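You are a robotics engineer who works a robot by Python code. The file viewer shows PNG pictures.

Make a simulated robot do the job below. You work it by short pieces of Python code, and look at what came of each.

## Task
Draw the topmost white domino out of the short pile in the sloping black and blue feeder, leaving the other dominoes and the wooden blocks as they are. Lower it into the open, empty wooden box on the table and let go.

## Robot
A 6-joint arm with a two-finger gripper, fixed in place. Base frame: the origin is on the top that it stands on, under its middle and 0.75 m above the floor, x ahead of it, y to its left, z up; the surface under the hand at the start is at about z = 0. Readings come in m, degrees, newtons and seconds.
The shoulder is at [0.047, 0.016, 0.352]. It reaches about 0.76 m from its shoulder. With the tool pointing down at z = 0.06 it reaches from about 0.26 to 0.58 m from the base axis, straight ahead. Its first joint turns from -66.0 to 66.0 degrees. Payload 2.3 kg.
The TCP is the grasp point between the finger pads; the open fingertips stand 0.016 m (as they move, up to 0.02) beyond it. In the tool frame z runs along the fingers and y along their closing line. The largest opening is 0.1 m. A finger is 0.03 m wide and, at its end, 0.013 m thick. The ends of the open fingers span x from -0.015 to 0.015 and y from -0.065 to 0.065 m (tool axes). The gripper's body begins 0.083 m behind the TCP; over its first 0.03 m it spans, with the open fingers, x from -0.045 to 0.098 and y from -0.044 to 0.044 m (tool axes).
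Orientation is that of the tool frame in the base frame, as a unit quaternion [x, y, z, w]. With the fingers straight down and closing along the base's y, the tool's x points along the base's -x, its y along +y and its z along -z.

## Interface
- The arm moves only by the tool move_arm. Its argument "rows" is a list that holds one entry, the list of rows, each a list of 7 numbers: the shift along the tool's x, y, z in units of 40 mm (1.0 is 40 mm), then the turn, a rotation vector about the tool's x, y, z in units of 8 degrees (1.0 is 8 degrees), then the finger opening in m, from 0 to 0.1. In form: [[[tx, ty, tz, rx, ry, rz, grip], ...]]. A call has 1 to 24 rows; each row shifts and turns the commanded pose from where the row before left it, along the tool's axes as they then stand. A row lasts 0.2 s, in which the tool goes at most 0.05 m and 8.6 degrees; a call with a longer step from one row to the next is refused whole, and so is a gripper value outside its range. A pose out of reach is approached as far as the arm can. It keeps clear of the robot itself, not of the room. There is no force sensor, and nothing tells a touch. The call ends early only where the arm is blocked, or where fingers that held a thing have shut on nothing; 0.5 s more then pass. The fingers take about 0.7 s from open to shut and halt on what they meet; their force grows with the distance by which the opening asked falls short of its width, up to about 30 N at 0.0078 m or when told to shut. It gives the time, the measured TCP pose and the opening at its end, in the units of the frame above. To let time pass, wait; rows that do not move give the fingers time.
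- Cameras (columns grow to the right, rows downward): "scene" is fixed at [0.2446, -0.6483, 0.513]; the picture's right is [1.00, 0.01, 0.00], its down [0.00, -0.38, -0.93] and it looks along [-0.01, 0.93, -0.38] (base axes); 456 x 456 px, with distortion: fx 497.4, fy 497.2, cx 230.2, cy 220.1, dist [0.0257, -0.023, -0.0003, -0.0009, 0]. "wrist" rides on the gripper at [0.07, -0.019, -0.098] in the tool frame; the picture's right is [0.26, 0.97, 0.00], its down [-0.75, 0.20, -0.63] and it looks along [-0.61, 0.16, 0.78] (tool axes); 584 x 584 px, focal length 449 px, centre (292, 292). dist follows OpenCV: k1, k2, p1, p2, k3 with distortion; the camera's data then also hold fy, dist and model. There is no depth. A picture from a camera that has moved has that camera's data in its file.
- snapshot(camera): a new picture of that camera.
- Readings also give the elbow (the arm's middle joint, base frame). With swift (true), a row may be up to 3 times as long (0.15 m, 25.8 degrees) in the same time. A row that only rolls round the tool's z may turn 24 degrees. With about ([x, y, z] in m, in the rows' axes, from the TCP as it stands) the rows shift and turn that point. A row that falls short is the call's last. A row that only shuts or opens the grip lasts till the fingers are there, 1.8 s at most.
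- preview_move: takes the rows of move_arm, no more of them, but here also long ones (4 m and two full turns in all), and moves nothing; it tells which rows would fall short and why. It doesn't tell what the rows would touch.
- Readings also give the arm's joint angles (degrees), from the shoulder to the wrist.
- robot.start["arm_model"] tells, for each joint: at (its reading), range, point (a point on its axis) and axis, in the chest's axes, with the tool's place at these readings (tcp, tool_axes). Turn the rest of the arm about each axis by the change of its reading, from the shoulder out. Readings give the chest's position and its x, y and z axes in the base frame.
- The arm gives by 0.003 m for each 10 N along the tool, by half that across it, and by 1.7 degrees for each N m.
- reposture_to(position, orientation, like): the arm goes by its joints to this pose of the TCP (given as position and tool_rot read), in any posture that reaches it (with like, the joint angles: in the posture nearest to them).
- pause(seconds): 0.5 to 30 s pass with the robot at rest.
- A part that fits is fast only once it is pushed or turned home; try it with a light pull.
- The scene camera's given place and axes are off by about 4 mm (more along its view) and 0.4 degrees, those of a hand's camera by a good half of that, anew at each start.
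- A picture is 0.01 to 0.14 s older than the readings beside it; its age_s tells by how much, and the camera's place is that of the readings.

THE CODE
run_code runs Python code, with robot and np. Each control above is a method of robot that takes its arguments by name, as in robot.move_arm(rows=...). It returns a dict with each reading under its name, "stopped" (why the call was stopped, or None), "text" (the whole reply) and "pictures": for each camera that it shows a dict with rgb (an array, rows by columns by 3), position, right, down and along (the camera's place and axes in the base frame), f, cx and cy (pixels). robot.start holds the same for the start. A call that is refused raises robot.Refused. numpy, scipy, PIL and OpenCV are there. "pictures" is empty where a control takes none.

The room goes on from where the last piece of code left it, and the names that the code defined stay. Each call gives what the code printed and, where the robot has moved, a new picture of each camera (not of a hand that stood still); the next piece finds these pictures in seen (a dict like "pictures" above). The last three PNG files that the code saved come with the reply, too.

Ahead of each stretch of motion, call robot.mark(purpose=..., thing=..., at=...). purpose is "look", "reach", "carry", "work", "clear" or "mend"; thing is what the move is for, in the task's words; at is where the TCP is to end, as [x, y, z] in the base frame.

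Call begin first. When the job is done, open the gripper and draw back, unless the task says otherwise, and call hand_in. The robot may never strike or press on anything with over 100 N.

Request:
begin()

```text
The code runs in /workdir/runs/start0.
time: 0.0
position: [0.337, 0.113, 0.3962]
tool_rot: [0.0, 1.0, 0.001, 0.0]
gripper_width: 0.1001
joint angles: [-18.5, 7.2, 0.0, 96.9, 0.1, 75.8, 18.5]
elbow: [0.1059, 0.0361, 0.6422]
chest position: [-0.0003, -0.0003, 0.3533]
chest axes: [[1.0, -0.0002, 0.0], [0.0002, 1.0, 0.0], [0.0, 0.0, 1.0]]
at 0 s; pictures: scene, wrist
```

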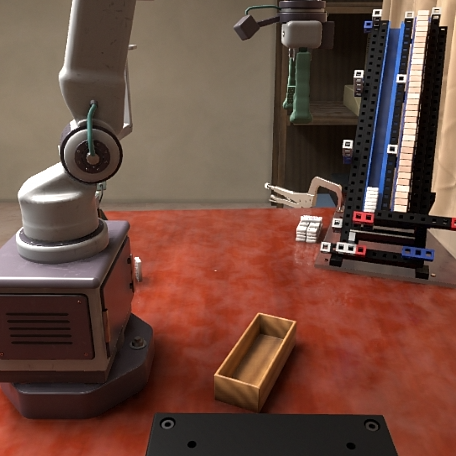

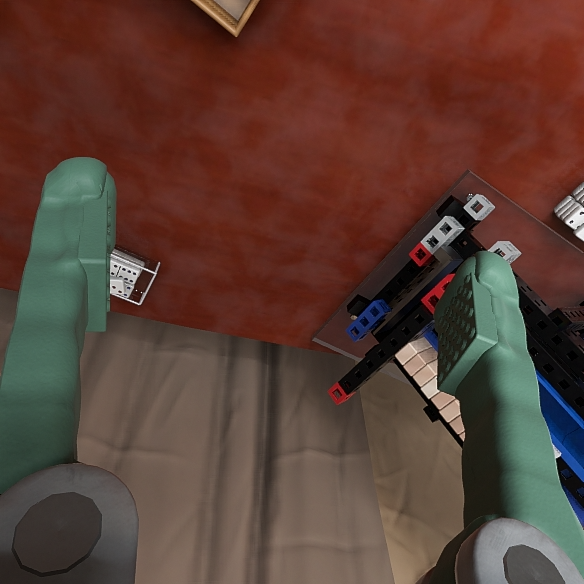

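```python
from PIL import Image
import numpy as np
s=robot.start
print({k:(v if k!='pictures' else None) for k,v in s.items()})
for c,p in s['pictures'].items():
    print(c,{k:v for k,v in p.items() if k!='rgb'})
def crop(p,box,sc,name):
    im=Image.fromarray(p['rgb']).crop(box)
    im=im.resize((im.width*sc,im.height*sc),Image.BICUBIC); im.save(name)
crop(s['pictures']['scene'],(290,140,456,300),6,'a.png')
crop(s['pictures']['scene'],(280,0,456,300),3,'b.png')
crop(s['pictures']['wrist'],(300,150,584,520),3,'c.png')
```

```text
{'stopped': None, 'text': 'time: 0.0\nposition: [0.337, 0.113, 0.3962]\ntool_rot: [0.0, 1.0, 0.001, 0.0]\ngripper_width: 0.1001\njoint angles: [-18.5, 7.2, 0.0, 96.9, 0.1, 75.8, 18.5]\nelbow: [0.1059, 0.0361, 0.6422]\nchest position: [-0.0003, -0.0003, 0.3533]\nchest axes: [[1.0, -0.0002, 0.0], [0.0002, 1.0, 0.0], [0.0, 0.0, 1.0]]', 'time': 0.0, 'position': [0.337, 0.113, 0.3962], 'tool_rot': [0.0, 1.0, 0.001, 0.0], 'gripper_width': 0.1001, 'joint angles': [-18.5, 7.2, 0.0, 96.9, 0.1, 75.8, 18.5], 'elbow': [0.1059, 0.0361, 0.6422], 'chest position': [-0.0003, -0.0003, 0.3533], 'chest axes': [[1.0, -0.0002, 0.0], [0.0002, 1.0, 0.0], [0.0, 0.0, 1.0]], 'pictures': None, 'arm_model': {'at': [-18.52, 7.24, 0.0, 96.9, 0.11, 75.79, 18.51], 'range': [[-64.0, 64.0], [-84.0, 118.0], [0.0, 0.0], [2.0, 147.0], [-164.0, 164.0], [-115.0, 115.0], [-172.0, 172.0]], 'point': [[0.0, 0.0, -0.112], [0.0474, 0.0159, 0.0], [0.0581, 0.0195, 0.0884], [0.1074, 0.036, 0.2914], [0.185, 0.062, 0.2976], [0.3369, 0.1129, 0.2573], [0.3369, 0.113, 0.1943]], 'axis': [[0.0, 0.0, -1.0], [-0.3177, 0.9482, 0.0], [0.0, 0.0, 0.0], [-0.3177, 0.9482, 0.0], [0.9195, 0.308, -0.2443], [-0.3172, 0.9484, 0.0019], [0.0005, 0.0022, -1.0]], 'slides': [False, False, False, False, False, False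, False], 'tcp': [0.337, 0.1133, 0.0443], 'tool_axes': [[-1.0, 0.0003, -0.0005], [0.0003, 1.0, 0.0022], [0.0005, 0.0022, -1.0]]}}
scene {'position': array([ 0.2446, -0.6483,  0.513 ]), 'right': array([0.9999, 0.012 , 0.    ]), 'down': array([ 0.0046, -0.3779, -0.9259]), 'along': array([-0.0112,  0.9258, -0.3779]), 'f': 497.4, 'cx': 230.2, 'cy': 220.1, 'fy': 497.2, 'dist': array([ 0.0257, -0.023 , -0.0003, -0.0009,  0.    ]), 'model': 'radial', 'age_s': 0.106}
wrist {'position': array([0.2653, 0.0944, 0.495 ]), 'right': array([-0.2582,  0.9661,  0.0011]), 'down': array([0.7499, 0.1997, 0.6306]), 'along': array([ 0.6091,  0.1637, -0.7761]), 'f': 448.7, 'cx': 292.0, 'cy': 292.0, 'age_s': 0.023}
at 0 s; pictures: a.png, b.png, c.png
```

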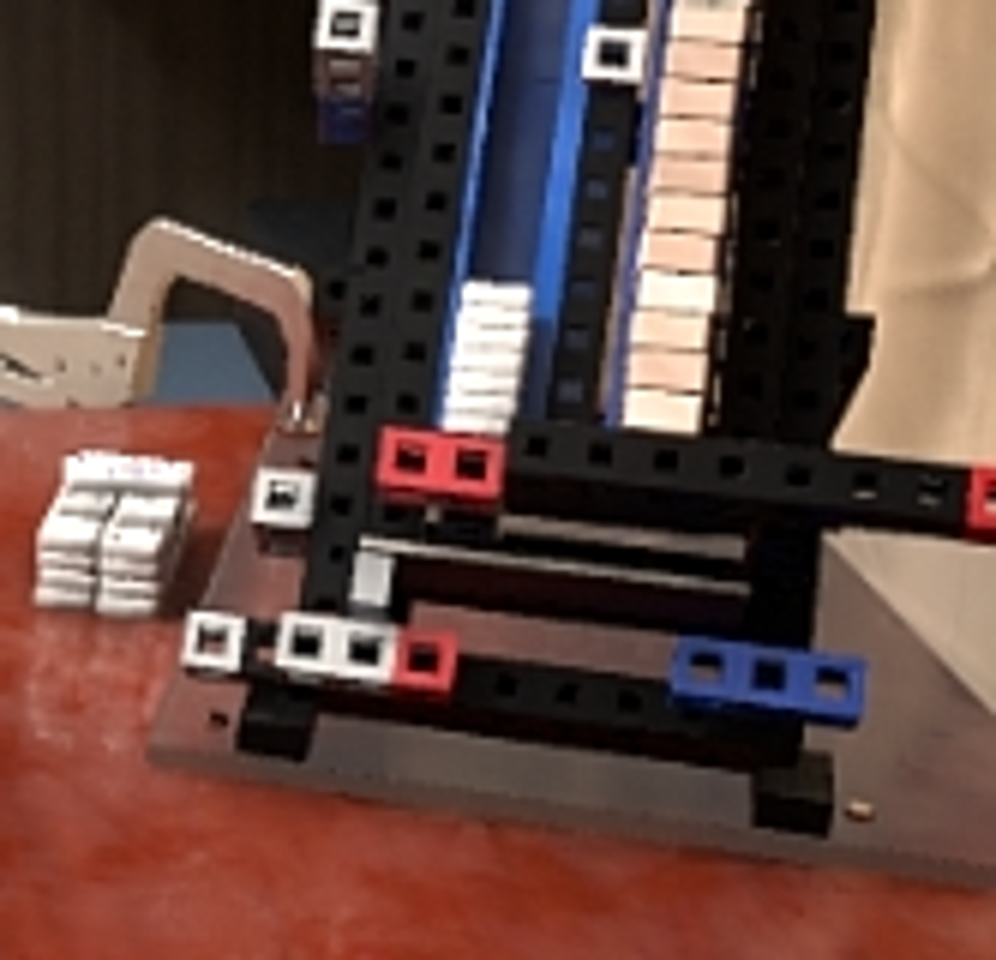

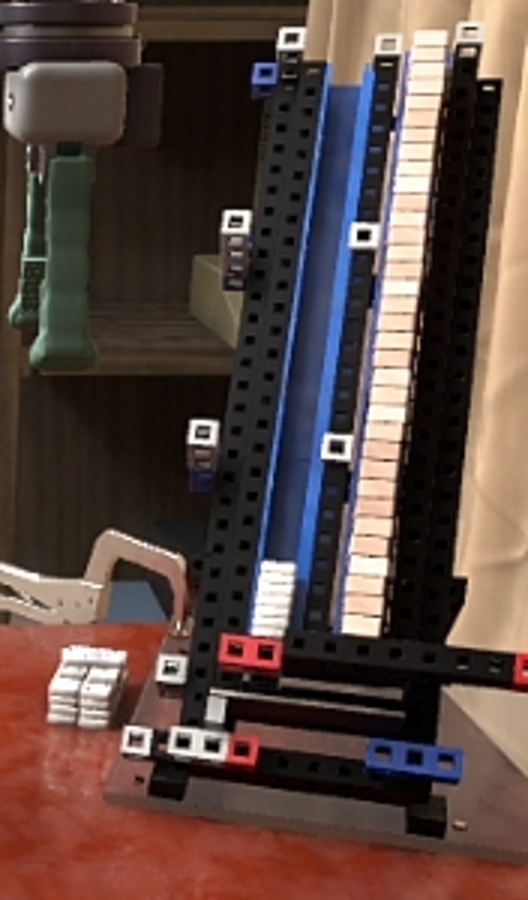

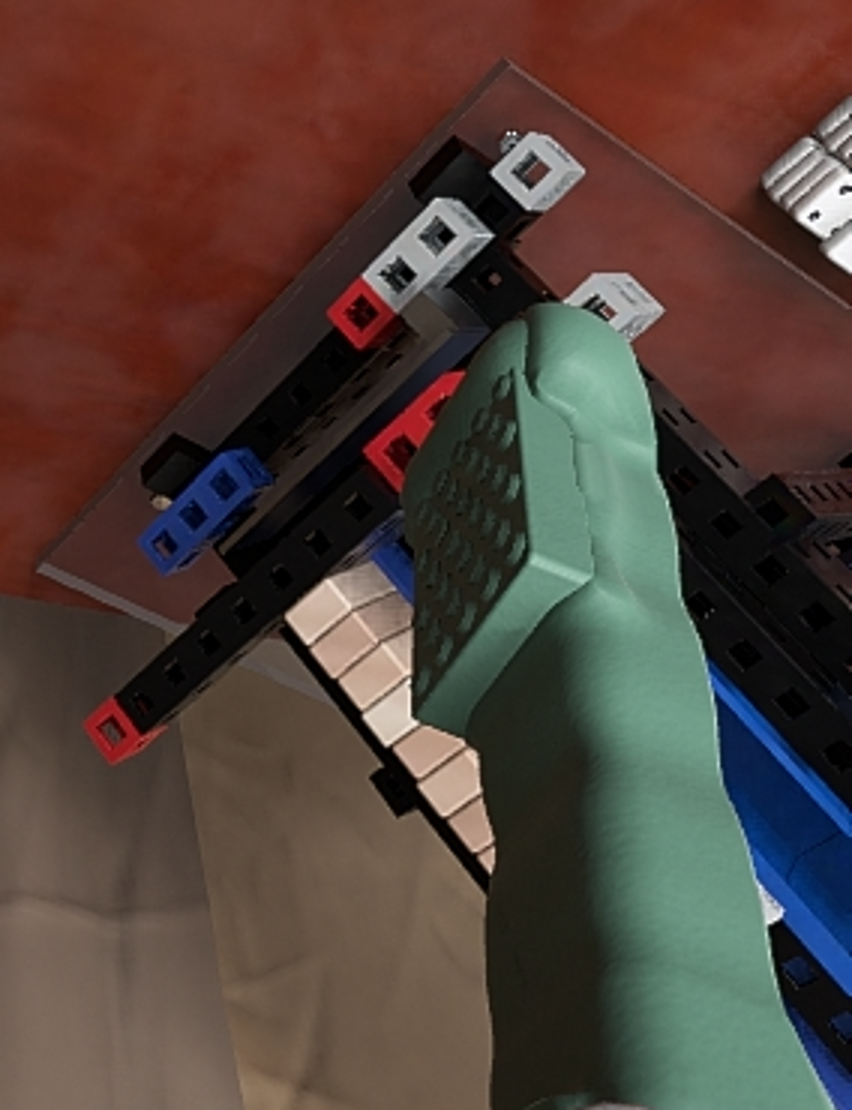

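```python
import cv2
from scipy.spatial.transform import Rotation as Rot
np.set_printoptions(precision=4,suppress=True)
def ray(p,uv):
    K=np.array([[p['f'],0,p['cx']],[0,p.get('fy',p['f']),p['cy']],[0,0,1]])
    d=np.array(p.get('dist',np.zeros(5)),float)
    x,y=cv2.undistortPoints(np.array([[uv]],float),K,d)[0,0]
    r=np.array(p['right'])*x+np.array(p['down'])*y+np.array(p['along'])
    return np.array(p['position']),r/np.linalg.norm(r)
def proj(p,X):
    X=np.atleast_2d(X)-np.array(p['position'])
    c=np.stack([X@p['right'],X@p['down'],X@p['along']],1)
    K=np.array([[p['f'],0,p['cx']],[0,p.get('fy',p['f']),p['cy']],[0,0,1]])
    d=np.array(p.get('dist',np.zeros(5)),float)
    return cv2.projectPoints(c,np.zeros(3),np.zeros(3),K,d)[0][:,0]
def tri(*obs):
    A=np.zeros((3,3));b=np.zeros(3);R=[]
    for p,uv in obs:
        o,r=ray(p,uv);M=np.eye(3)-np.outer(r,r);A+=M;b+=M@o;R.append((o,M))
    X=np.linalg.solve(A,b)
    return X,[round(float(np.linalg.norm(M@(X-o))),4) for o,M in R]
def onplane(p,uv,z=0,n=(0,0,1),P=None):
    o,r=ray(p,uv);n=np.array(n,float)
    P=np.array([0,0,z]) if P is None else P
    return o+r*((P-o)@n)/(r@n)
def un(U,box,sc): return (box[0]+(U[0]+.5)/sc-.5,box[1]+(U[1]+.5)/sc-.5)
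S0=s['pictures']['scene'];W0=s['pictures']['wrist']
pairs={'white':((213,640),(530,172)),'w2a':((306,645),(438,233)),'w2b':((365,650),(398,273)),'red':((424,660),(358,315)),'blueL':((706,665),(225,485)),'blueR':((833,682),(163,547)),'redend':((997,497),(110,732)),'plate':((150,750),(507,62)),'red2':((472,466),(398,458)),'wood':((660,410),(318,612)),'wood2':((665,372),(343,645)),'wood4':((675,293),(393,715)),'white2':((282,496),(598,312))}
for k,(a,b) in pairs.items():
    print(k,*tri((S0,un(a,(290,140),6)),(W0,un(b,(300,150),3))))
crop(S0,(200,300,310,420),8,'a.png')
crop(S0,(345,165,405,235),14,'b.png')
crop(W0,(170,0,280,60),8,'c.png')
```

```text
white [0.4461 0.3593 0.0406] [0.0023, 0.0023]
w2a [0.4742 0.3323 0.0515] [0.0021, 0.0021]
w2b [0.4936 0.3247 0.0533] [0.002, 0.002]
red [0.5141 0.3178 0.0534] [0.0032, 0.0032]
blueL [0.6051 0.296  0.0625] [0.0026, 0.0026]
blueR [0.6445 0.2822 0.0636] [0.0034, 0.0034]
redend [0.6794 0.2627 0.1416] [0.0042, 0.0042]
plate [ 0.4234  0.3513 -0.0017] [0.0014, 0.0014]
red2 [0.5241 0.3201 0.1276] [0.0036, 0.0036]
wood [0.582  0.3094 0.1529] [0.0032, 0.0032]
wood2 [0.5852 0.3183 0.1637] [0.0035, 0.0035]
wood4 [0.5908 0.3346 0.1872] [0.004, 0.004]
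white2 [0.472  0.3842 0.0883] [0.0019, 0.0019]
at 0 s; pictures: a.png, b.png, c.png
```

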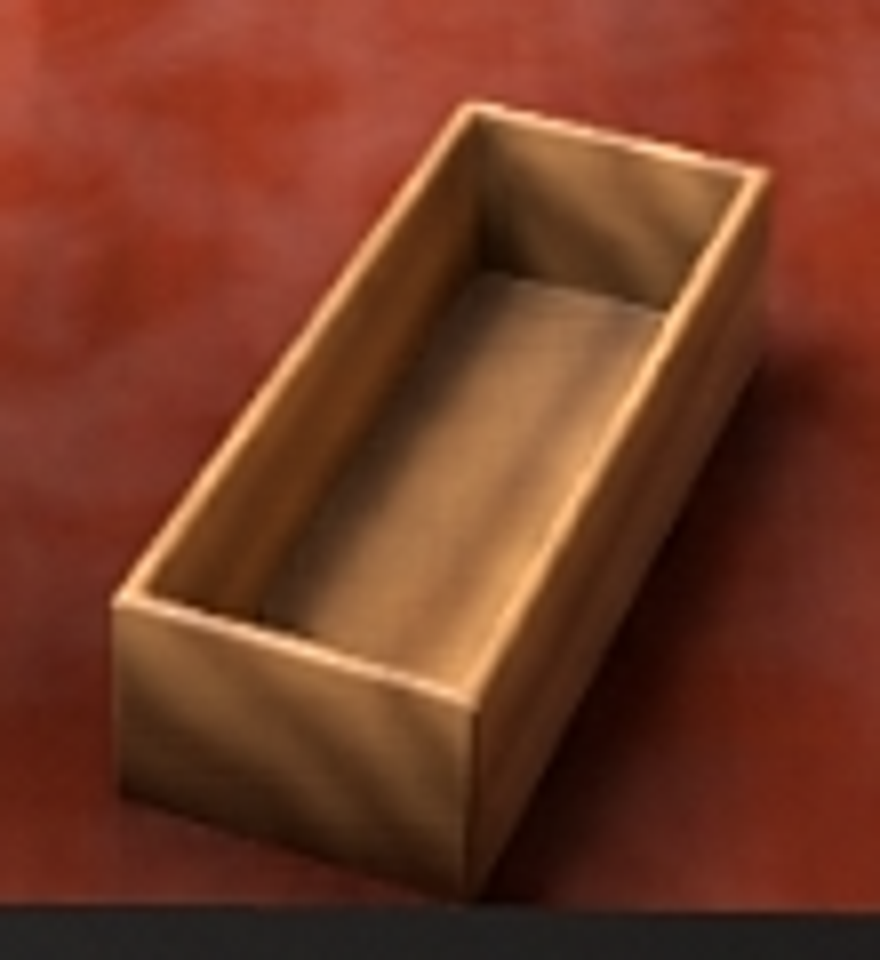

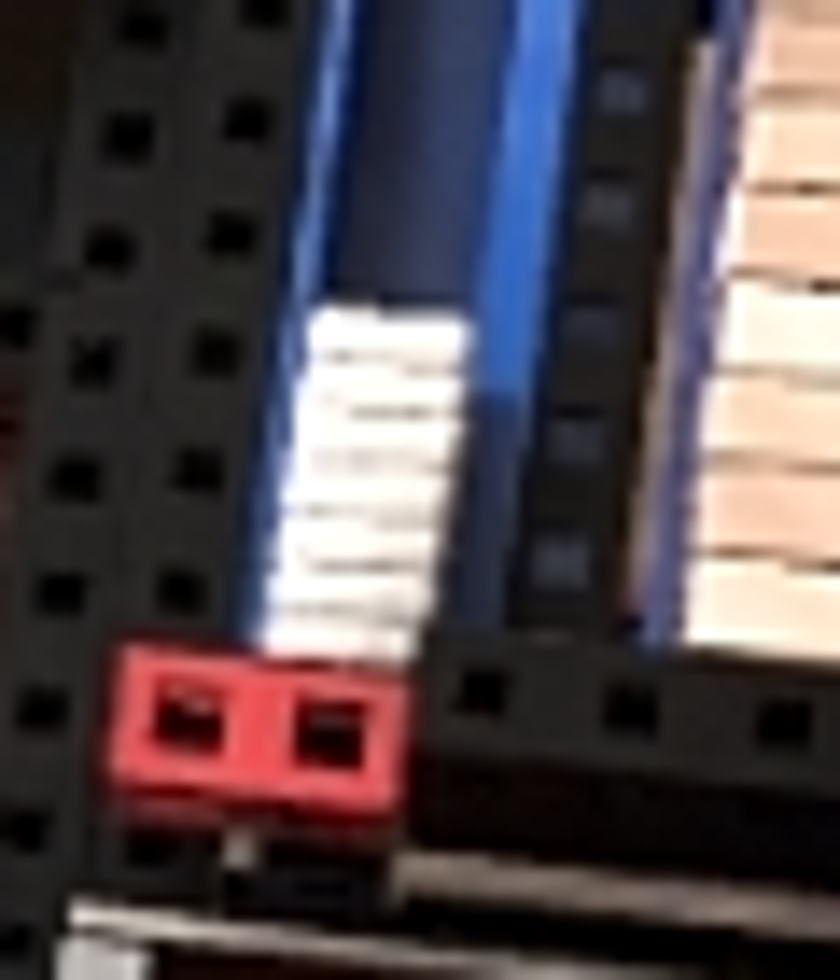

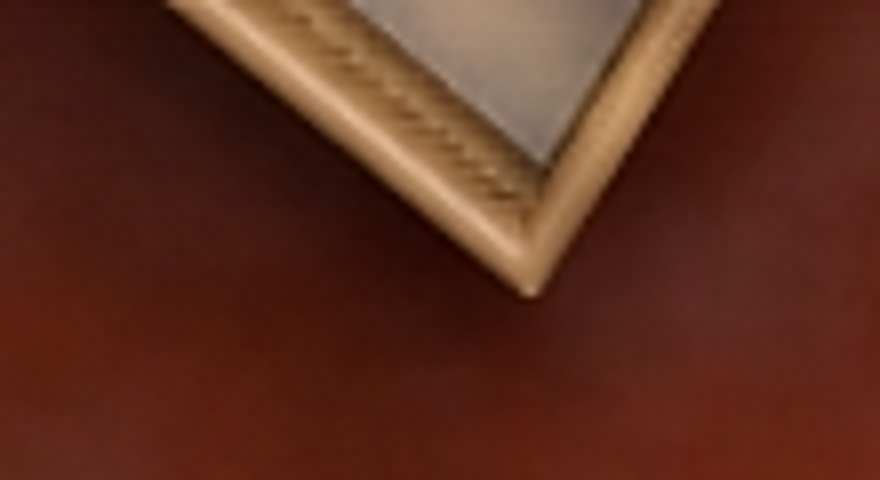

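```python
bx=(200,300)
c=tri((S0,un((768,172),bx,8)),(W0,un((531,295),(170,0),8)));print('box corner',c)
for nm,U in {'bl':(120,797),'br':(474,905)}.items(): print(nm,onplane(S0,un(U,bx,8),0))
for h in (0.045,0.05,0.055):
    print(h,[onplane(S0,un(U,bx,8),h) for U in [(113,600),(475,705),(768,172),(468,100)]])
def plane(p,a,b):
    o,r1=ray(p,a);o,r2=ray(p,b);n=np.cross(r1,r2);return n/np.linalg.norm(n)
n1=plane(S0,un((378,630),(280,0),3),un((447,32),(280,0),3))
n2=plane(W0,un((286,618),(300,150),3),un((490,874),(300,150),3))
d=np.cross(n1,n2);d/=np.linalg.norm(d);d*=np.sign(d[2]);print('slope dir',d,np.degrees(np.arccos(d[2])),np.degrees(np.arctan2(d[0],d[1])))
a=onplane(W0,un((507,62),(300,150),3),0.005);b=onplane(W0,un((38,570),(300,150),3),0.005);c=onplane(W0,un((850,308),(300,150),3),0.005)
print(a,b,c,np.degrees(np.arctan2(*(b-a)[[1,0]])),np.degrees(np.arctan2(*(c-a)[[1,0]])))
crop(W0,(0,140,160,400),4,'a.png')
crop(S0,(225,0,345,135),7,'b.png')
```

```text
box corner (array([0.3488, 0.066 , 0.0384]), [0.0026, 0.0026])
bl [ 0.2152 -0.0781  0.    ]
br [ 0.2781 -0.1039  0.    ]
0.045 [array([ 0.2145, -0.0795,  0.045 ]), array([ 0.2772, -0.1055,  0.045 ]), array([0.3447, 0.0555, 0.045 ]), array([0.2835, 0.0819, 0.045 ])]
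0.05 [array([ 0.2148, -0.0855,  0.05  ]), array([ 0.2769, -0.1113,  0.05  ]), array([0.3437, 0.0479, 0.05  ]), array([0.2831, 0.0741, 0.05  ])]
0.055 [array([ 0.2151, -0.0916,  0.055 ]), array([ 0.2766, -0.1171,  0.055 ]), array([0.3426, 0.0404, 0.055 ]), array([0.2827, 0.0663, 0.055 ])]
slope dir [0.2011 0.6285 0.7513] 41.29254825655258 17.7386754900181
[0.4227 0.348  0.005 ] [0.7332 0.2524 0.005 ] [0.4866 0.5499 0.005 ] -17.1062695029486 72.44115516853999
at 0 s; pictures: a.png, b.png
```

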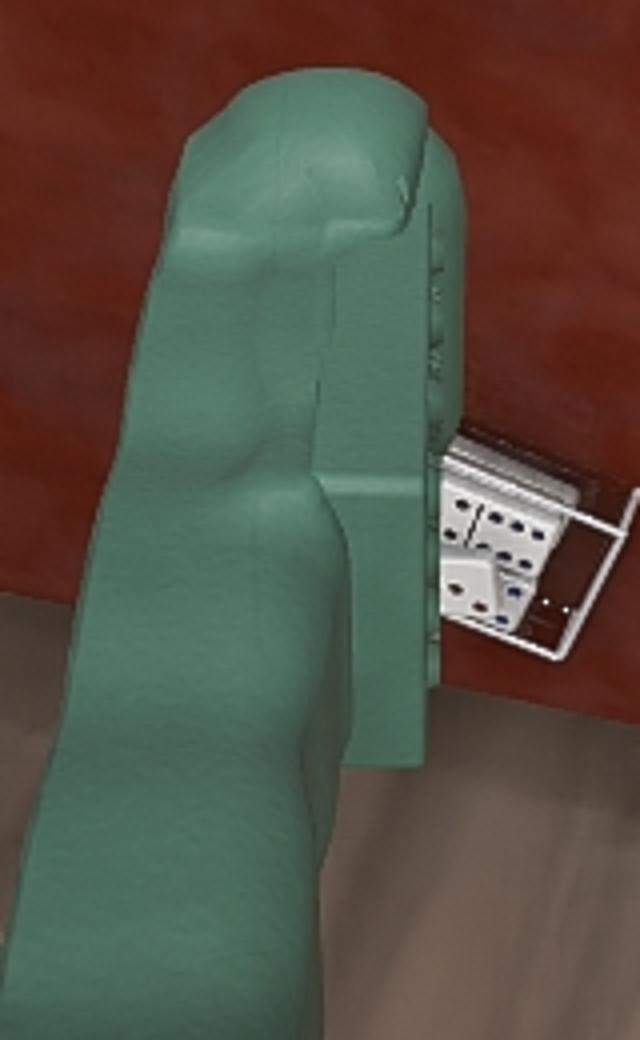

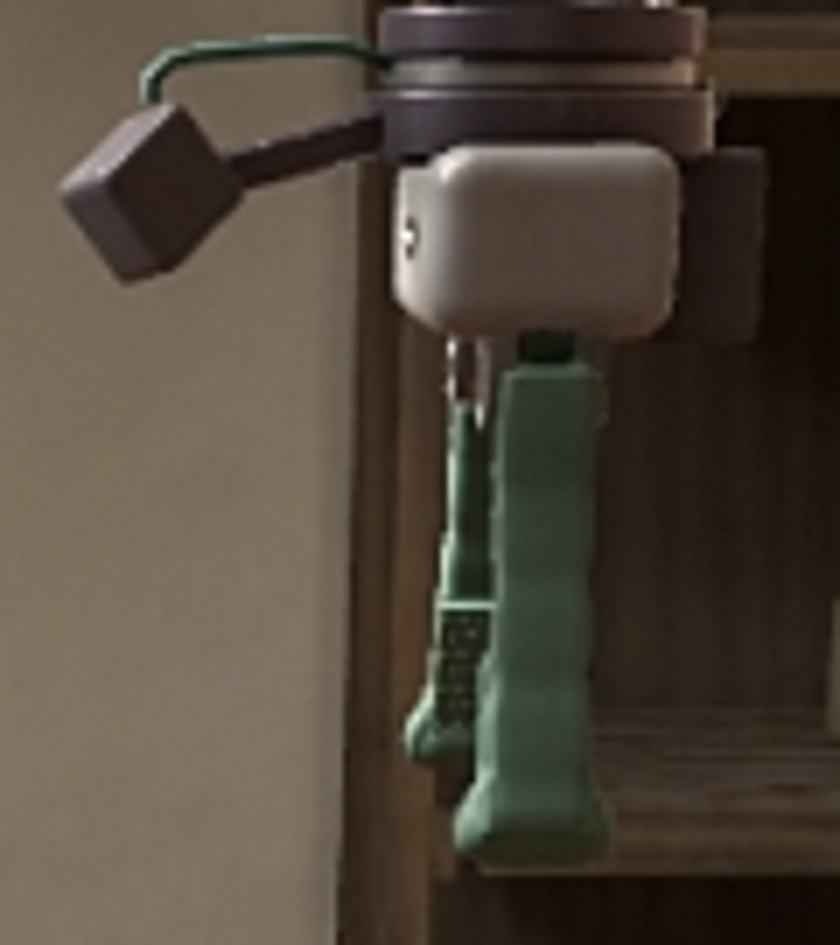

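```python
def pose(r): return np.array(r['position']),Rot.from_quat(r['tool_rot']).as_matrix()
P0,R0=pose(s)
def rect(p,O,a,b,ra,rb,res=0.0001,name=None,grid=0.005):
    A=np.arange(ra[0],ra[1],res);B=np.arange(rb[0],rb[1],res)
    AA,BB=np.meshgrid(A,B)
    X=O+AA.reshape(-1,1)*a+BB.reshape(-1,1)*b
    uv=proj(p,X).reshape(len(B),len(A),2).astype(np.float32)
    im=cv2.remap(np.ascontiguousarray(p['rgb']),uv[...,0],uv[...,1],cv2.INTER_CUBIC)
    ov=im.copy()
    for g in np.arange(np.ceil(ra[0]/grid)*grid,ra[1],grid):
        x=int(round((g-ra[0])/res));cv2.line(ov,(x,0),(x,im.shape[0]),(255,255,0),1);cv2.putText(im,'%d'%round(g*1000),(x+2,12),0,0.4,(255,255,0));cv2.putText(ov,'%d'%round(g*1000),(x+2,12),0,0.4,(255,255,0))
    for g in np.arange(np.ceil(rb[0]/grid)*grid,rb[1],grid):
        y=int(round((g-rb[0])/res));cv2.line(ov,(0,y),(im.shape[1],y),(255,255,0),1);cv2.putText(im,'%d'%round(g*1000),(2,y-2),0,0.4,(255,255,0));cv2.putText(ov,'%d'%round(g*1000),(2,y-2),0,0.4,(255,255,0))
    im=cv2.addWeighted(im,0.75,ov,0.25,0)
    if name: Image.fromarray(im).save(name)
    return im
rect(W0,P0+R0[:,1]*0.05,R0[:,0],R0[:,2],(-0.03,0.03),(-0.04,0.03),name='a.png')
yaw=np.radians(17.4);sl=np.radians(40.5)
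ez=np.array([0,0,1.]);ex=np.array([np.cos(yaw),-np.sin(yaw),0]);eh=np.array([np.sin(yaw),np.cos(yaw),0])
es=eh*np.sin(sl)+ez*np.cos(sl);en=-eh*np.cos(sl)+ez*np.sin(sl)
F=np.stack([ex,es,en],1)
for k,(a,b) in pairs.items():
    print(k,tri((S0,un(a,(290,140),6)),(W0,un(b,(300,150),3)))[0]@F)
for n in (-0.28,-0.27,-0.26,-0.25):
    X=onplane(S0,(372.4,188.5),n=en,P=en*n);print(X,X@F)
am=s['arm_model'];chest=np.array(s['chest position'])
def fk(q):
    T=np.array(am['tcp']);Rm=np.array(am['tool_axes']).T
    for i in range(6,-1,-1):
        r=Rot.from_rotvec(np.array(am['axis'][i])*np.radians(q[i]-am['at'][i])).as_matrix();p=np.array(am['point'][i])
        T=p+r@(T-p);Rm=r@Rm
    return T+chest,Rm
from scipy.optimize import least_squares
def ik(P,R,q0):
    def f(q):
        T,Rm=fk(q);return np.r_[(T-P)*10,Rot.from_matrix(Rm.T@R).as_rotvec(),q[2]*.01]
    r=least_squares(f,q0);return r.x.round(1),round(r.cost,6)
def toolR(pitch,yw,camup):
    # pitch: degrees below horizontal, yw: heading from +y toward +x
    h=np.array([np.sin(np.radians(yw)),np.cos(np.radians(yw)),0]);p=np.radians(pitch)
    z=h*np.cos(p)-ez*np.sin(p);x=h*np.sin(p)+ez*np.cos(p)
    if not camup:x=-x
    return np.stack([x,np.cross(z,x),z],1)
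D=onplane(S0,(372.4,188.5),n=en,P=en*-0.265)
for cu in (0,1):
    for pt in (40,55,70,85):
        print(cu,pt,ik(D,toolR(pt,17.4,cu),am['at']),ik(np.array([0.285,0,0.03]),toolR(pt,23,cu),am['at']))
```

```text
white [ 0.3182  0.3402 -0.3358]
w2a [ 0.3531  0.3372 -0.3155]
w2b [ 0.3739  0.3376 -0.3133]
red [ 0.3955  0.3374 -0.3128]
blueL [ 0.4888  0.3485 -0.3118]
blueR [ 0.5306  0.3484 -0.31  ]
redend [ 0.5697  0.4024 -0.2532]
plate [ 0.299   0.2986 -0.3523]
red2 [ 0.4044  0.3972 -0.2686]
wood [ 0.4629  0.421  -0.2576]
wood2 [ 0.4632  0.4354 -0.2578]
wood4 [ 0.4637  0.4644 -0.2556]
white2 [ 0.3355  0.3969 -0.3287]
[0.5376 0.3711 0.1717] [ 0.4021  0.4649 -0.28  ]
[0.5348 0.3611 0.175 ] [ 0.4023  0.4607 -0.27  ]
[0.5319 0.3512 0.1783] [ 0.4025  0.4566 -0.26  ]
[0.5291 0.3413 0.1816] [ 0.4028  0.4524 -0.25  ]
0 40 (array([ -22.5,   64.1,    0. ,   68.6, -103.2,  -37.1,   68.9]), np.float64(0.0)) (array([ 34.1,  76.2,  -0. , 128.3, -80. , -49.8, -32.3]), np.float64(0.0))
0 55 (array([-25.8,  65.1,   0. ,  56. ,  40. ,  40.6, -73.7]), np.float64(0.0)) (array([ 25.3,  68.6,  -0. , 135. , -61.9, -40.5, -37.9]), np.float64(0.0))
0 70 (array([-29.3,  75.2,  -0. ,  27.2,  15.2,  63.5, -48.5]), np.float64(0.0)) (array([ 14.6,  62.6,  -0. , 137.8, -42.1, -30.3, -43.1]), np.float64(0.0))
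0 85 (array([-32.7,  81.7,   0. ,  11.1,   3.3,  75.4, -40.2]), np.float64(0.011704)) (array([  3.5,  59.1,  -0. , 136.4, -15.6, -17.8, -55.5]), np.float64(0.0))
1 40 (array([-22.5,  64.1,   0. ,  68.6,  76.7,  37.1,  68.9]), np.float64(0.0)) (array([ 34.1,  76.2,  -0. , 128.3, 100. ,  49.8, -32.2]), np.float64(0.0))
1 55 (array([-25.8,  65.2,   0. ,  56. ,  40. ,  40.6, 106.4]), np.float64(0.0)) (array([ 25.3,  68.6,  -0. , 135. , 118.1,  40.5, -37.9]), np.float64(0.0))
1 70 (array([-29.3,  75.3,   0. ,  27.1,  15.2,  63.6, 131.6]), np.float64(0.0)) (array([ 14.6,  62.6,  -0. , 137.8, 137.9,  30.3, -43. ]), np.float64(0.0))
1 85 (array([-32.7,  81.7,  -0. ,  11.1,   3.3,  75.4, 139.8]), np.float64(0.011754)) (array([  3.5,  59.1,  -0. , 136.3, -15.6, -17.8, 124.5]), np.float64(0.0))
at 0 s; pictures: a.png
```

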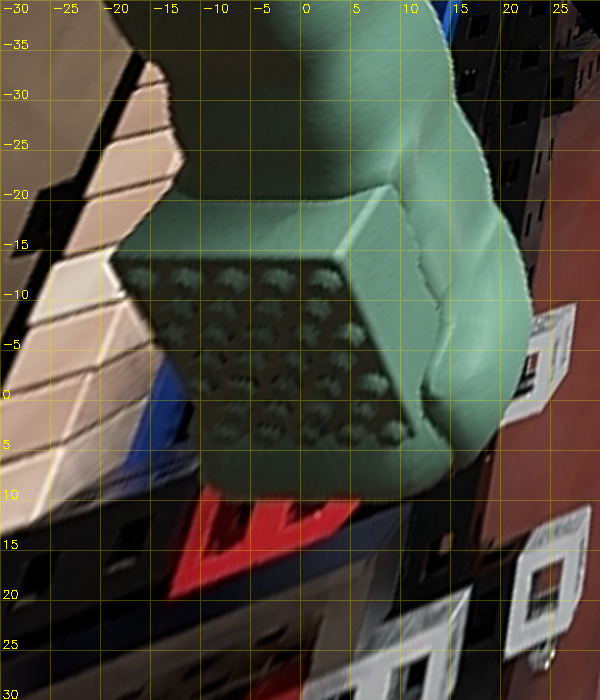

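```python
from scipy.spatial.transform import Slerp
def rows_from(P,R,poses):
    rows=[]
    for (Q,Rq,g) in poses:
        t=R.T@(Q-P)/0.04;r=np.degrees(Rot.from_matrix(R.T@Rq).as_rotvec())/8
        rows.append([*map(float,t),*map(float,r),float(g)]);P,R=Q,Rq
    return rows
def ease(n,k=2):
    w=np.array([min(1,(i+1)/(k+1),(n-i)/(k+1)) for i in range(n)]);return np.cumsum(w)/w.sum()
def line(P,R,Q,Rq,g0,g1,n,k=2):
    sl_=Slerp([0,1],Rot.from_matrix([R,Rq]))
    return [(P+(Q-P)*u,sl_(min(u,1)).as_matrix(),g0+(g1-g0)*u) for u in ease(n,k)]
RG=toolR(58,17.4,1)
B=D-RG[:,2]*0.07
A=B+(P0-B)*0.2
print(D,B,A,A@F)
ps=line(P0,R0,A,RG,0.1,0.045,17)
rows=rows_from(P0,R0,ps)
print(np.abs(np.linalg.norm(np.array(rows)[:,3:6],axis=1)).max()*8)
print(robot.preview_move(rows=[rows])['text'])
q=am['at']
for Q,Rq,g in ps: q,c=ik(Q,Rq,q);print(q,c)
camT=R0.T@(W0['position']-P0);camR=R0.T@np.stack([W0['right'],W0['down'],W0['along']],1)
def camat(P,R):
    M=R@camR;return dict(position=P+R@camT,right=M[:,0],down=M[:,1],along=M[:,2],f=W0['f'],cx=292.,cy=292.)
print(camT,proj(camat(A,RG),D),proj(camat(B,RG),D),proj(camat(A,RG),[A+RG[:,1]*0.022+RG[:,2]*.018,A-RG[:,1]*0.022+RG[:,2]*.018]))
```

```text
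[0.5333 0.3562 0.1767] [0.5222 0.3208 0.236 ] [0.4852 0.2792 0.2681] [ 0.3795  0.4711 -0.1389]
7.373129573275663
every row is in reach
[-18.4   8.4  -0.   96.4   0.9  75.4  20.5] 0.0
[-18.3  10.5   0.   95.1   2.6  75.   24.5] 0.0
[-18.   13.5  -0.   93.2   5.1  74.3  30.5] 0.0
[-17.8  16.3  -0.   91.4   7.7  73.4  36.4] 0.0
[-17.6  19.    0.   89.8  10.3  72.2  42.2] 0.0
[-17.4  21.5  -0.   88.4  13.   70.8  47.9] 0.0
[-17.3  23.9   0.   87.2  15.6  69.   53.6] 0.0
[-17.3  26.1   0.   86.2  18.2  67.   59.2] 0.0
[-17.4  28.2   0.   85.4  20.9  64.7  64.8] 0.0
[-17.5  30.2   0.   84.7  23.5  62.2  70.2] 0.0
[-17.8  32.1  -0.   84.2  26.   59.4  75.7] 0.0
[-18.1  34.   -0.   83.7  28.6  56.3  81. ] 0.0
[-18.6  35.8  -0.   83.3  31.1  53.1  86.4] 0.0
[-19.2  37.6   0.   82.9  33.5  49.7  91.8] 0.0
[-20.   39.4  -0.   82.4  35.9  46.1  97.3] 0.0
[-20.5  40.6   0.   82.   37.3  43.7 101. ] 0.0
[-20.8  41.3   0.   81.8  38.   42.5 102.9] 0.0
[ 0.0717 -0.0184 -0.0988] [[353.2355  80.3084]] [[290.5007 168.4689]] [[357.6374 254.6129]
 [218.5894 222.9677]]
at 0 s; pictures: scene, wrist
```

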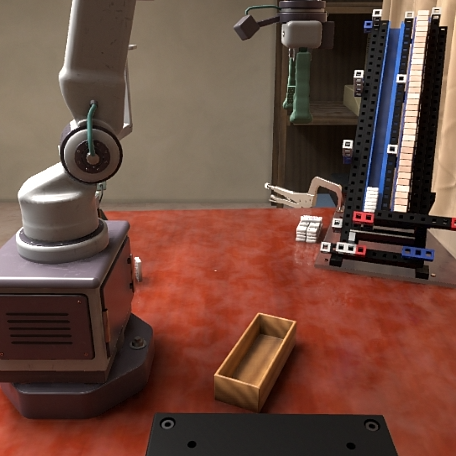

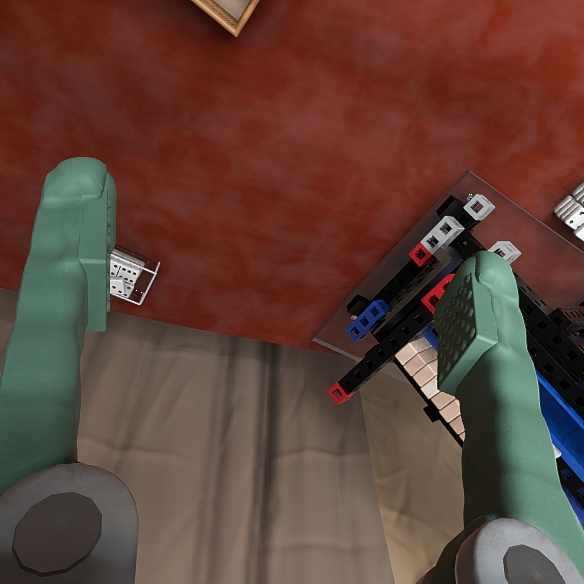

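```python
robot.mark(purpose='reach',thing='topmost white domino',at=A.tolist())
r=robot.move_arm(rows=[rows]);print(r['text'])
PA,RA=pose(r)
```

```text
time: 3.8
position: [0.4841, 0.2797, 0.2689]
tool_rot: [0.774, 0.57, 0.221, -0.164]
gripper_width: 0.0461
joint angles: [-20.9, 41.0, 0.0, 81.5, 37.6, 43.0, 103.4]
elbow: [0.2463, 0.0927, 0.5614]
joints allow a turn about the tool's z of: [70.0, -270.0]
chest position: [-0.0003, -0.0003, 0.3533]
chest axes: [[1.0, 0.0, 0.0], [0.0, 1.0, 0.0], [0.0, 0.0, 1.0]]
at 4 s; pictures: scene, wrist
```

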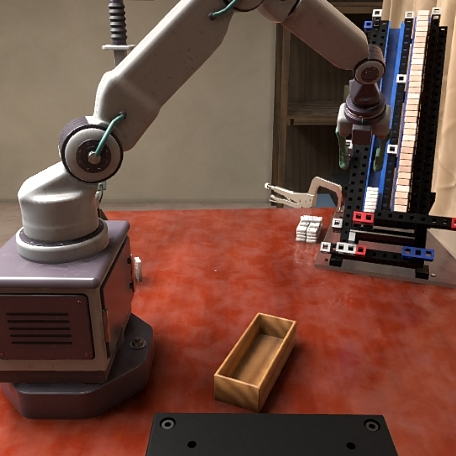

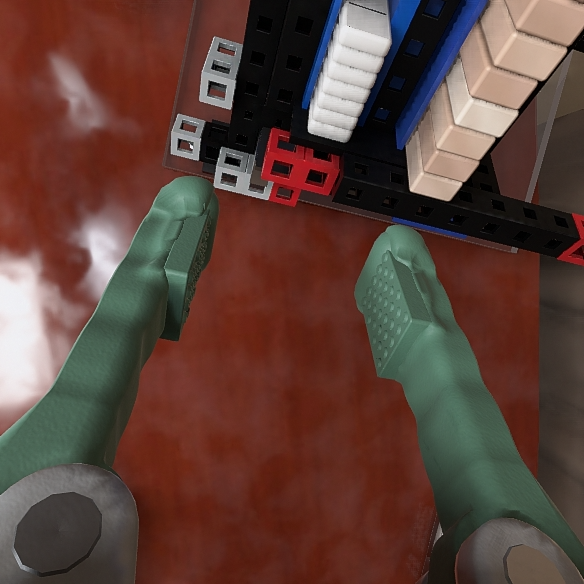

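```python
W1=seen['wrist'];S1=seen['scene']
print({k:v for k,v in W1.items() if k!='rgb'})
crop(W1,(255,0,435,210),5,'a.png')
crop(W1,(150,165,460,390),3,'b.png')
crop(S1,(325,110,405,230),8,'c.png')
X,e=tri((S0,(372.4,188.5)),(W1,(364.5,40)));print(X,X@F,e)
```

```text
{'position': array([0.4691, 0.293 , 0.3898]), 'right': array([ 0.9878, -0.0785,  0.1346]), 'down': array([-0.0973, -0.9855,  0.1391]), 'along': array([ 0.1218, -0.1505, -0.9811]), 'f': 448.7, 'cx': 292.0, 'cy': 292.0, 'age_s': 0.039}
[0.5396 0.3757 0.1702] [ 0.4025  0.4671 -0.2847] [0.0006, 0.0006]
at 4 s; pictures: a.png, b.png, c.png
```

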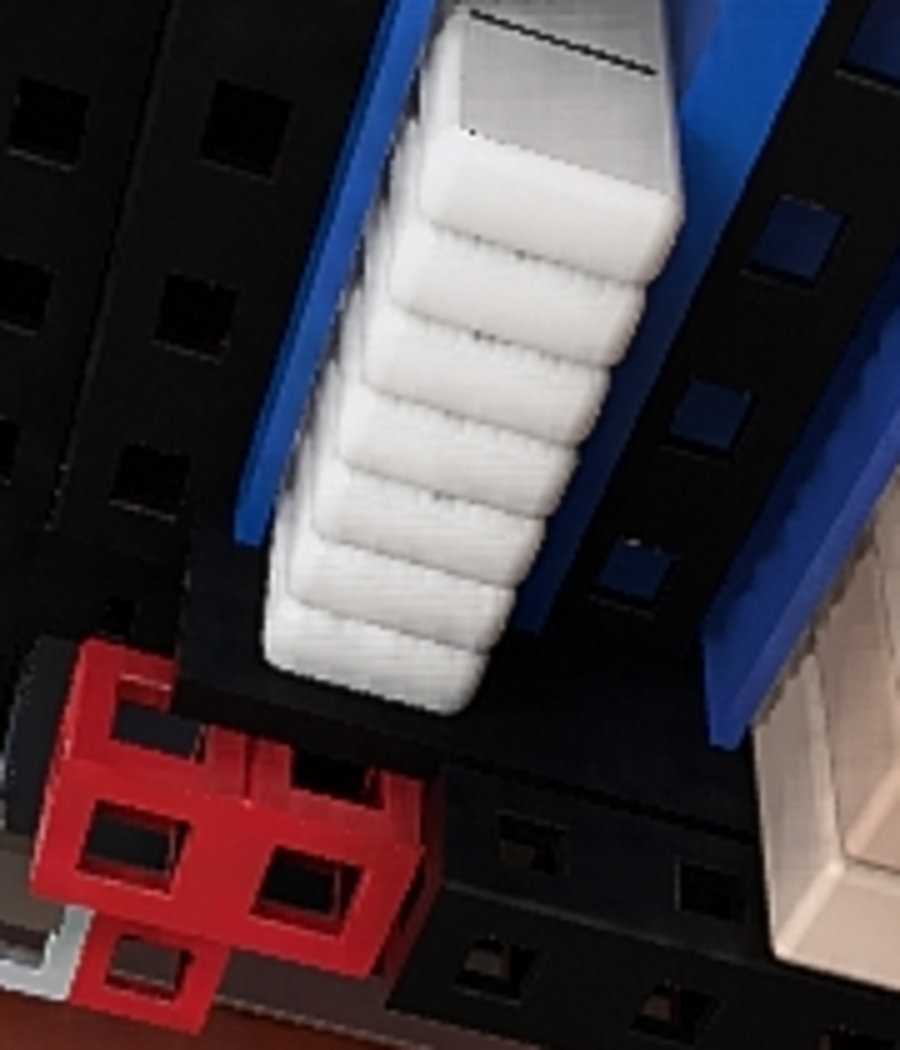

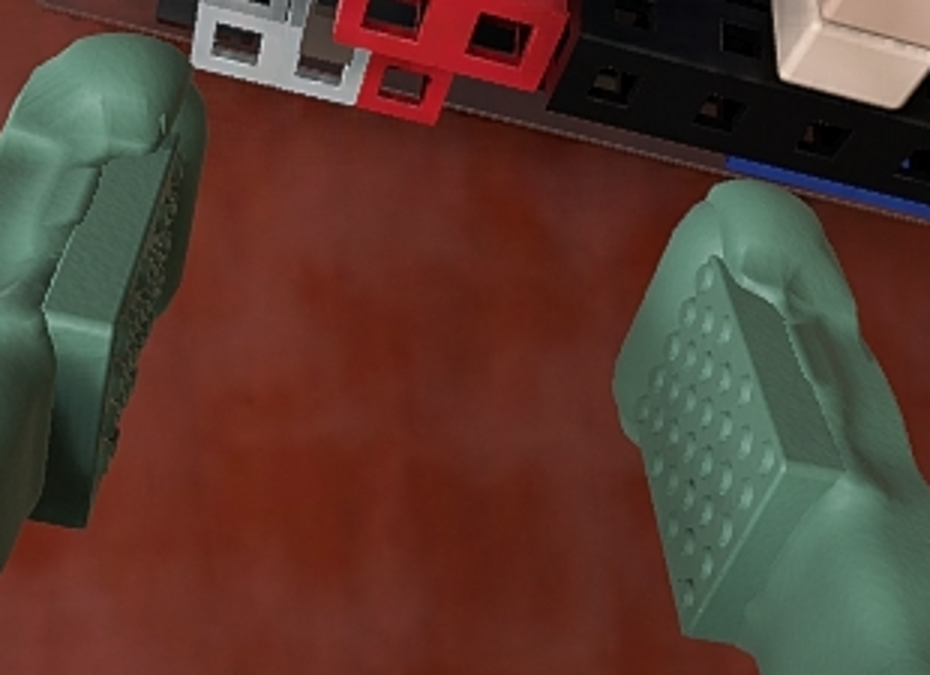

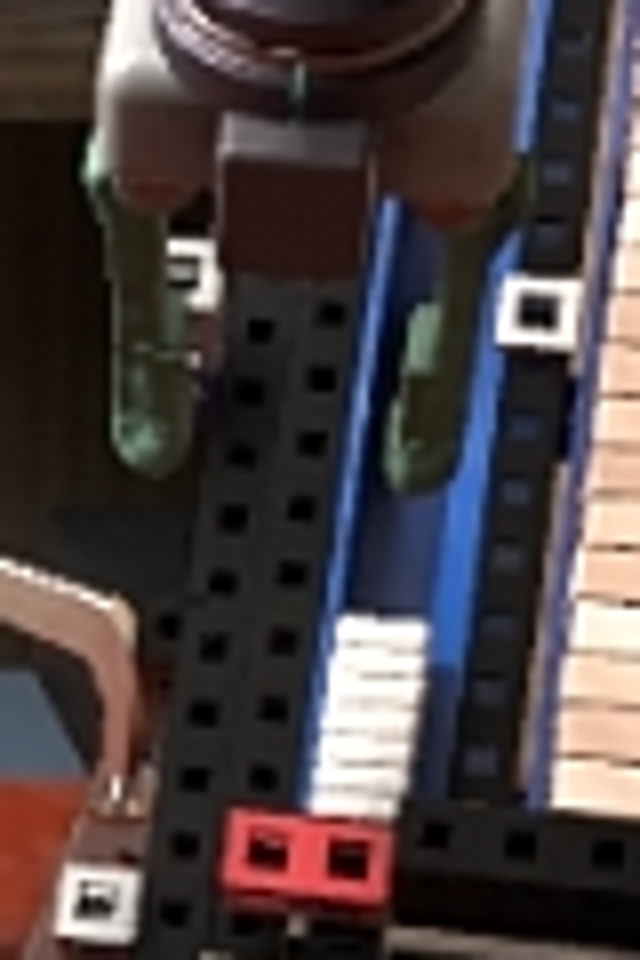

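```python
ba=(255,0)
def sa(U): return un(U,(290,140),6)
def w0(U): return un(U,(300,150),3)
def w1(U): return un(U,ba,5)
T={'red2R':[(S0,sa((472,466))),(W0,w0((398,458))),(W1,w1((307,907)))],
'red2L':[(S0,sa((411,459))),(W1,w1((135,860)))],
'red':[(S0,sa((424,660))),(W0,w0((358,315))),(W1,w1((147,971)))],
'white':[(S0,sa((213,640))),(W0,w0((530,172))),(W1,(184.5,144))],
'white2':[(S0,sa((282,496))),(W1,(217,88))],
'w2a':[(S0,sa((306,645))),(W0,w0((438,233))),(W1,(229,180))],
'wood':[(S0,sa((660,410))),(W0,w0((318,612))),(W1,(436,186))],
'wood4':[(S0,sa((675,293))),(W0,w0((393,715))),(W1,(488,117))],
'holeR1':[(S0,un((560,565),(345,165),14)),(W1,w1((635,572)))],
'holeR2':[(S0,un((577,440),(345,165),14)),(W1,w1((711,417)))],
'holeL1':[(S0,un((180,590),(345,165),14)),(W1,w1((151,478)))],
'holeL2':[(S0,un((198,470),(345,165),14)),(W1,w1((197,315)))],
}
for k,o in T.items():
    X,e=tri(*o);print(k,X@F,e, (tri(*o[1:])[0]@F if len(o)==3 else ''))
# left blue wall's front edge
for nm,sp,wa,wb in [('left',un((285,400),(345,165),14),w1((250,540)),w1((415,0)))]:
    n=plane(W1,wa,wb);print(nm,onplane(S0,sp,n=n,P=W1['position'])@F)
for n in (-0.30,-0.29): print('white cube',onplane(S0,sa((612,55)),n=en,P=en*n)@F,onplane(S0,sa((345,22)),n=en,P=en*n)@F)
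rect(W1,en*-0.285,ex,-es,(0.37,0.44),(-0.49,-0.40),name='a.png')
rect(W1,es*0.471,ex,en,(0.37,0.44),(-0.33,-0.27),name='b.png')
rect(W1,PA+RA[:,1]*0.023,RA[:,0],RA[:,2],(-0.03,0.03),(-0.04,0.03),name='c.png')
```

```text
red2R [ 0.4032  0.3964 -0.2642] [0.0033, 0.0046, 0.0016] [ 0.4012  0.4021 -0.2552]
red2L [ 0.3814  0.3939 -0.2657] [0.0004, 0.0004] 
red [ 0.3944  0.337  -0.3094] [0.0028, 0.0041, 0.0017] [ 0.3931  0.343  -0.301 ]
white [ 0.3171  0.34   -0.3316] [0.002, 0.0034, 0.002] [ 0.3172  0.3451 -0.3237]
white2 [ 0.3341  0.3947 -0.3251] [0.0001, 0.0001] 
w2a [ 0.3525  0.3367 -0.3106] [0.0021, 0.0031, 0.0014] [ 0.3521  0.3415 -0.3038]
wood [ 0.4626  0.4205 -0.2554] [0.0033, 0.0033, 0.0008] [ 0.4606  0.4242 -0.2495]
wood4 [ 0.4639  0.4645 -0.2555] [0.0042, 0.0037, 0.0006] [ 0.4627  0.4674 -0.25  ]
holeR1 [ 0.4291  0.4324 -0.2869] [0.0019, 0.0019] 
holeR2 [ 0.429   0.4522 -0.2853] [0.0022, 0.0022] 
holeL1 [ 0.3749  0.4242 -0.2917] [0.0009, 0.0009] 
holeL2 [ 0.3752  0.4438 -0.2906] [0.0009, 0.0009] 
left [ 0.3872  0.4606 -0.2997]
white cube [ 0.4311  0.5727 -0.3   ] [ 0.3332  0.5786 -0.3   ]
white cube [ 0.4311  0.5676 -0.29  ] [ 0.3341  0.5734 -0.29  ]
at 4 s; pictures: a.png, b.png, c.png
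```

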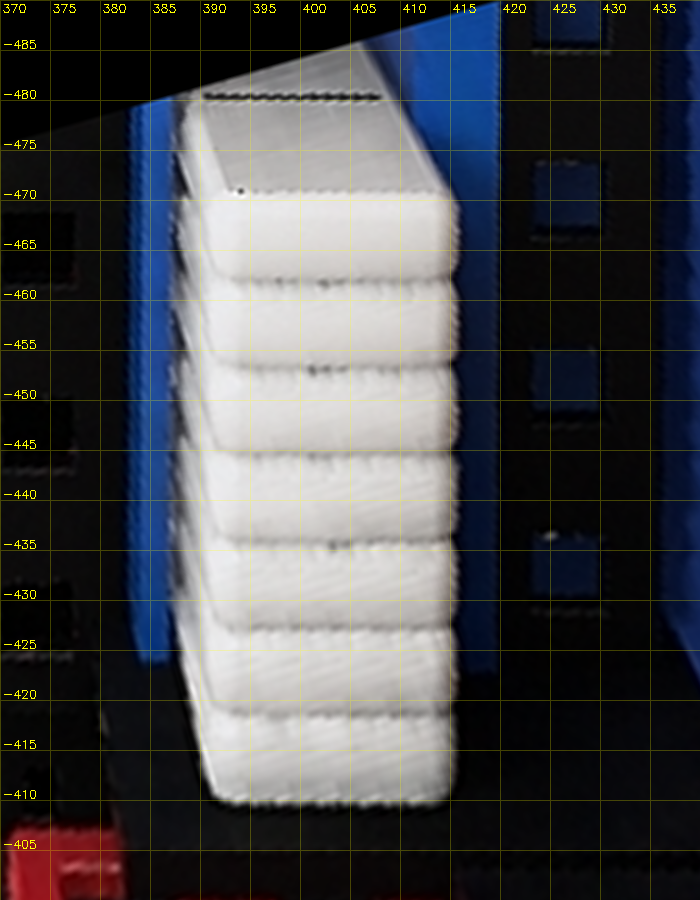

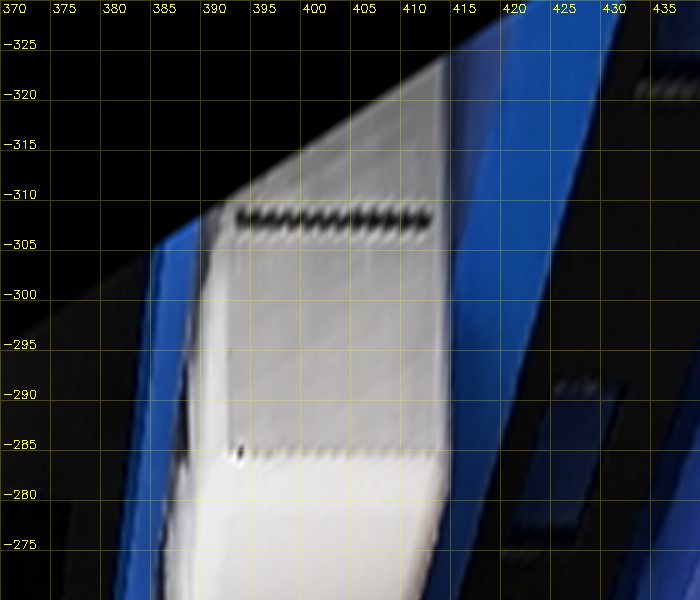

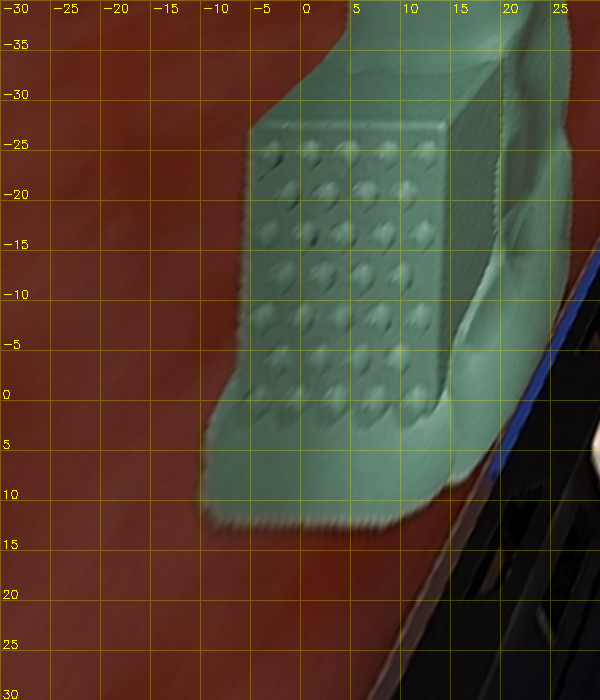

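```python
for nm,U in {'Lwall a':(236,540),'Lwall b':(264,547),'Rwall':(541,634),'Rwall in':(515,628),'Wwall a':(711,744),'Wwall b':(738,751),'Wwall root':(702,640),'shelf corner':(178,680),'rail L foot':(195,530),'rail R foot':(620,650),'wood corner':(778,955)}.items():
    print(nm,onplane(W1,w1(U),n=es,P=es*0.4095)@F)
def gam(p,g=0.45):
    q=dict(p);q['rgb']=(255*(p['rgb']/255.)**g).astype(np.uint8);return q
crop(gam(W1),(225,0,465,230),4,'a.png')
crop(gam(S0,0.55),(320,100,440,260),6,'b.png')
```

```text
Lwall a [ 0.3867  0.4095 -0.3069]
Lwall b [ 0.3901  0.4095 -0.307 ]
Rwall [ 0.4254  0.4095 -0.3051]
Rwall in [ 0.4221  0.4095 -0.3048]
Wwall a [ 0.4471  0.4095 -0.2929]
Wwall b [ 0.4506  0.4095 -0.293 ]
Wwall root [ 0.4469  0.4095 -0.3129]
shelf corner [ 0.3819  0.4095 -0.2785]
rail L foot [ 0.3816  0.4095 -0.3066]
rail R foot [ 0.4358  0.4095 -0.3062]
wood corner [ 0.4534  0.4095 -0.2588]
at 4 s; pictures: a.png, b.png
```

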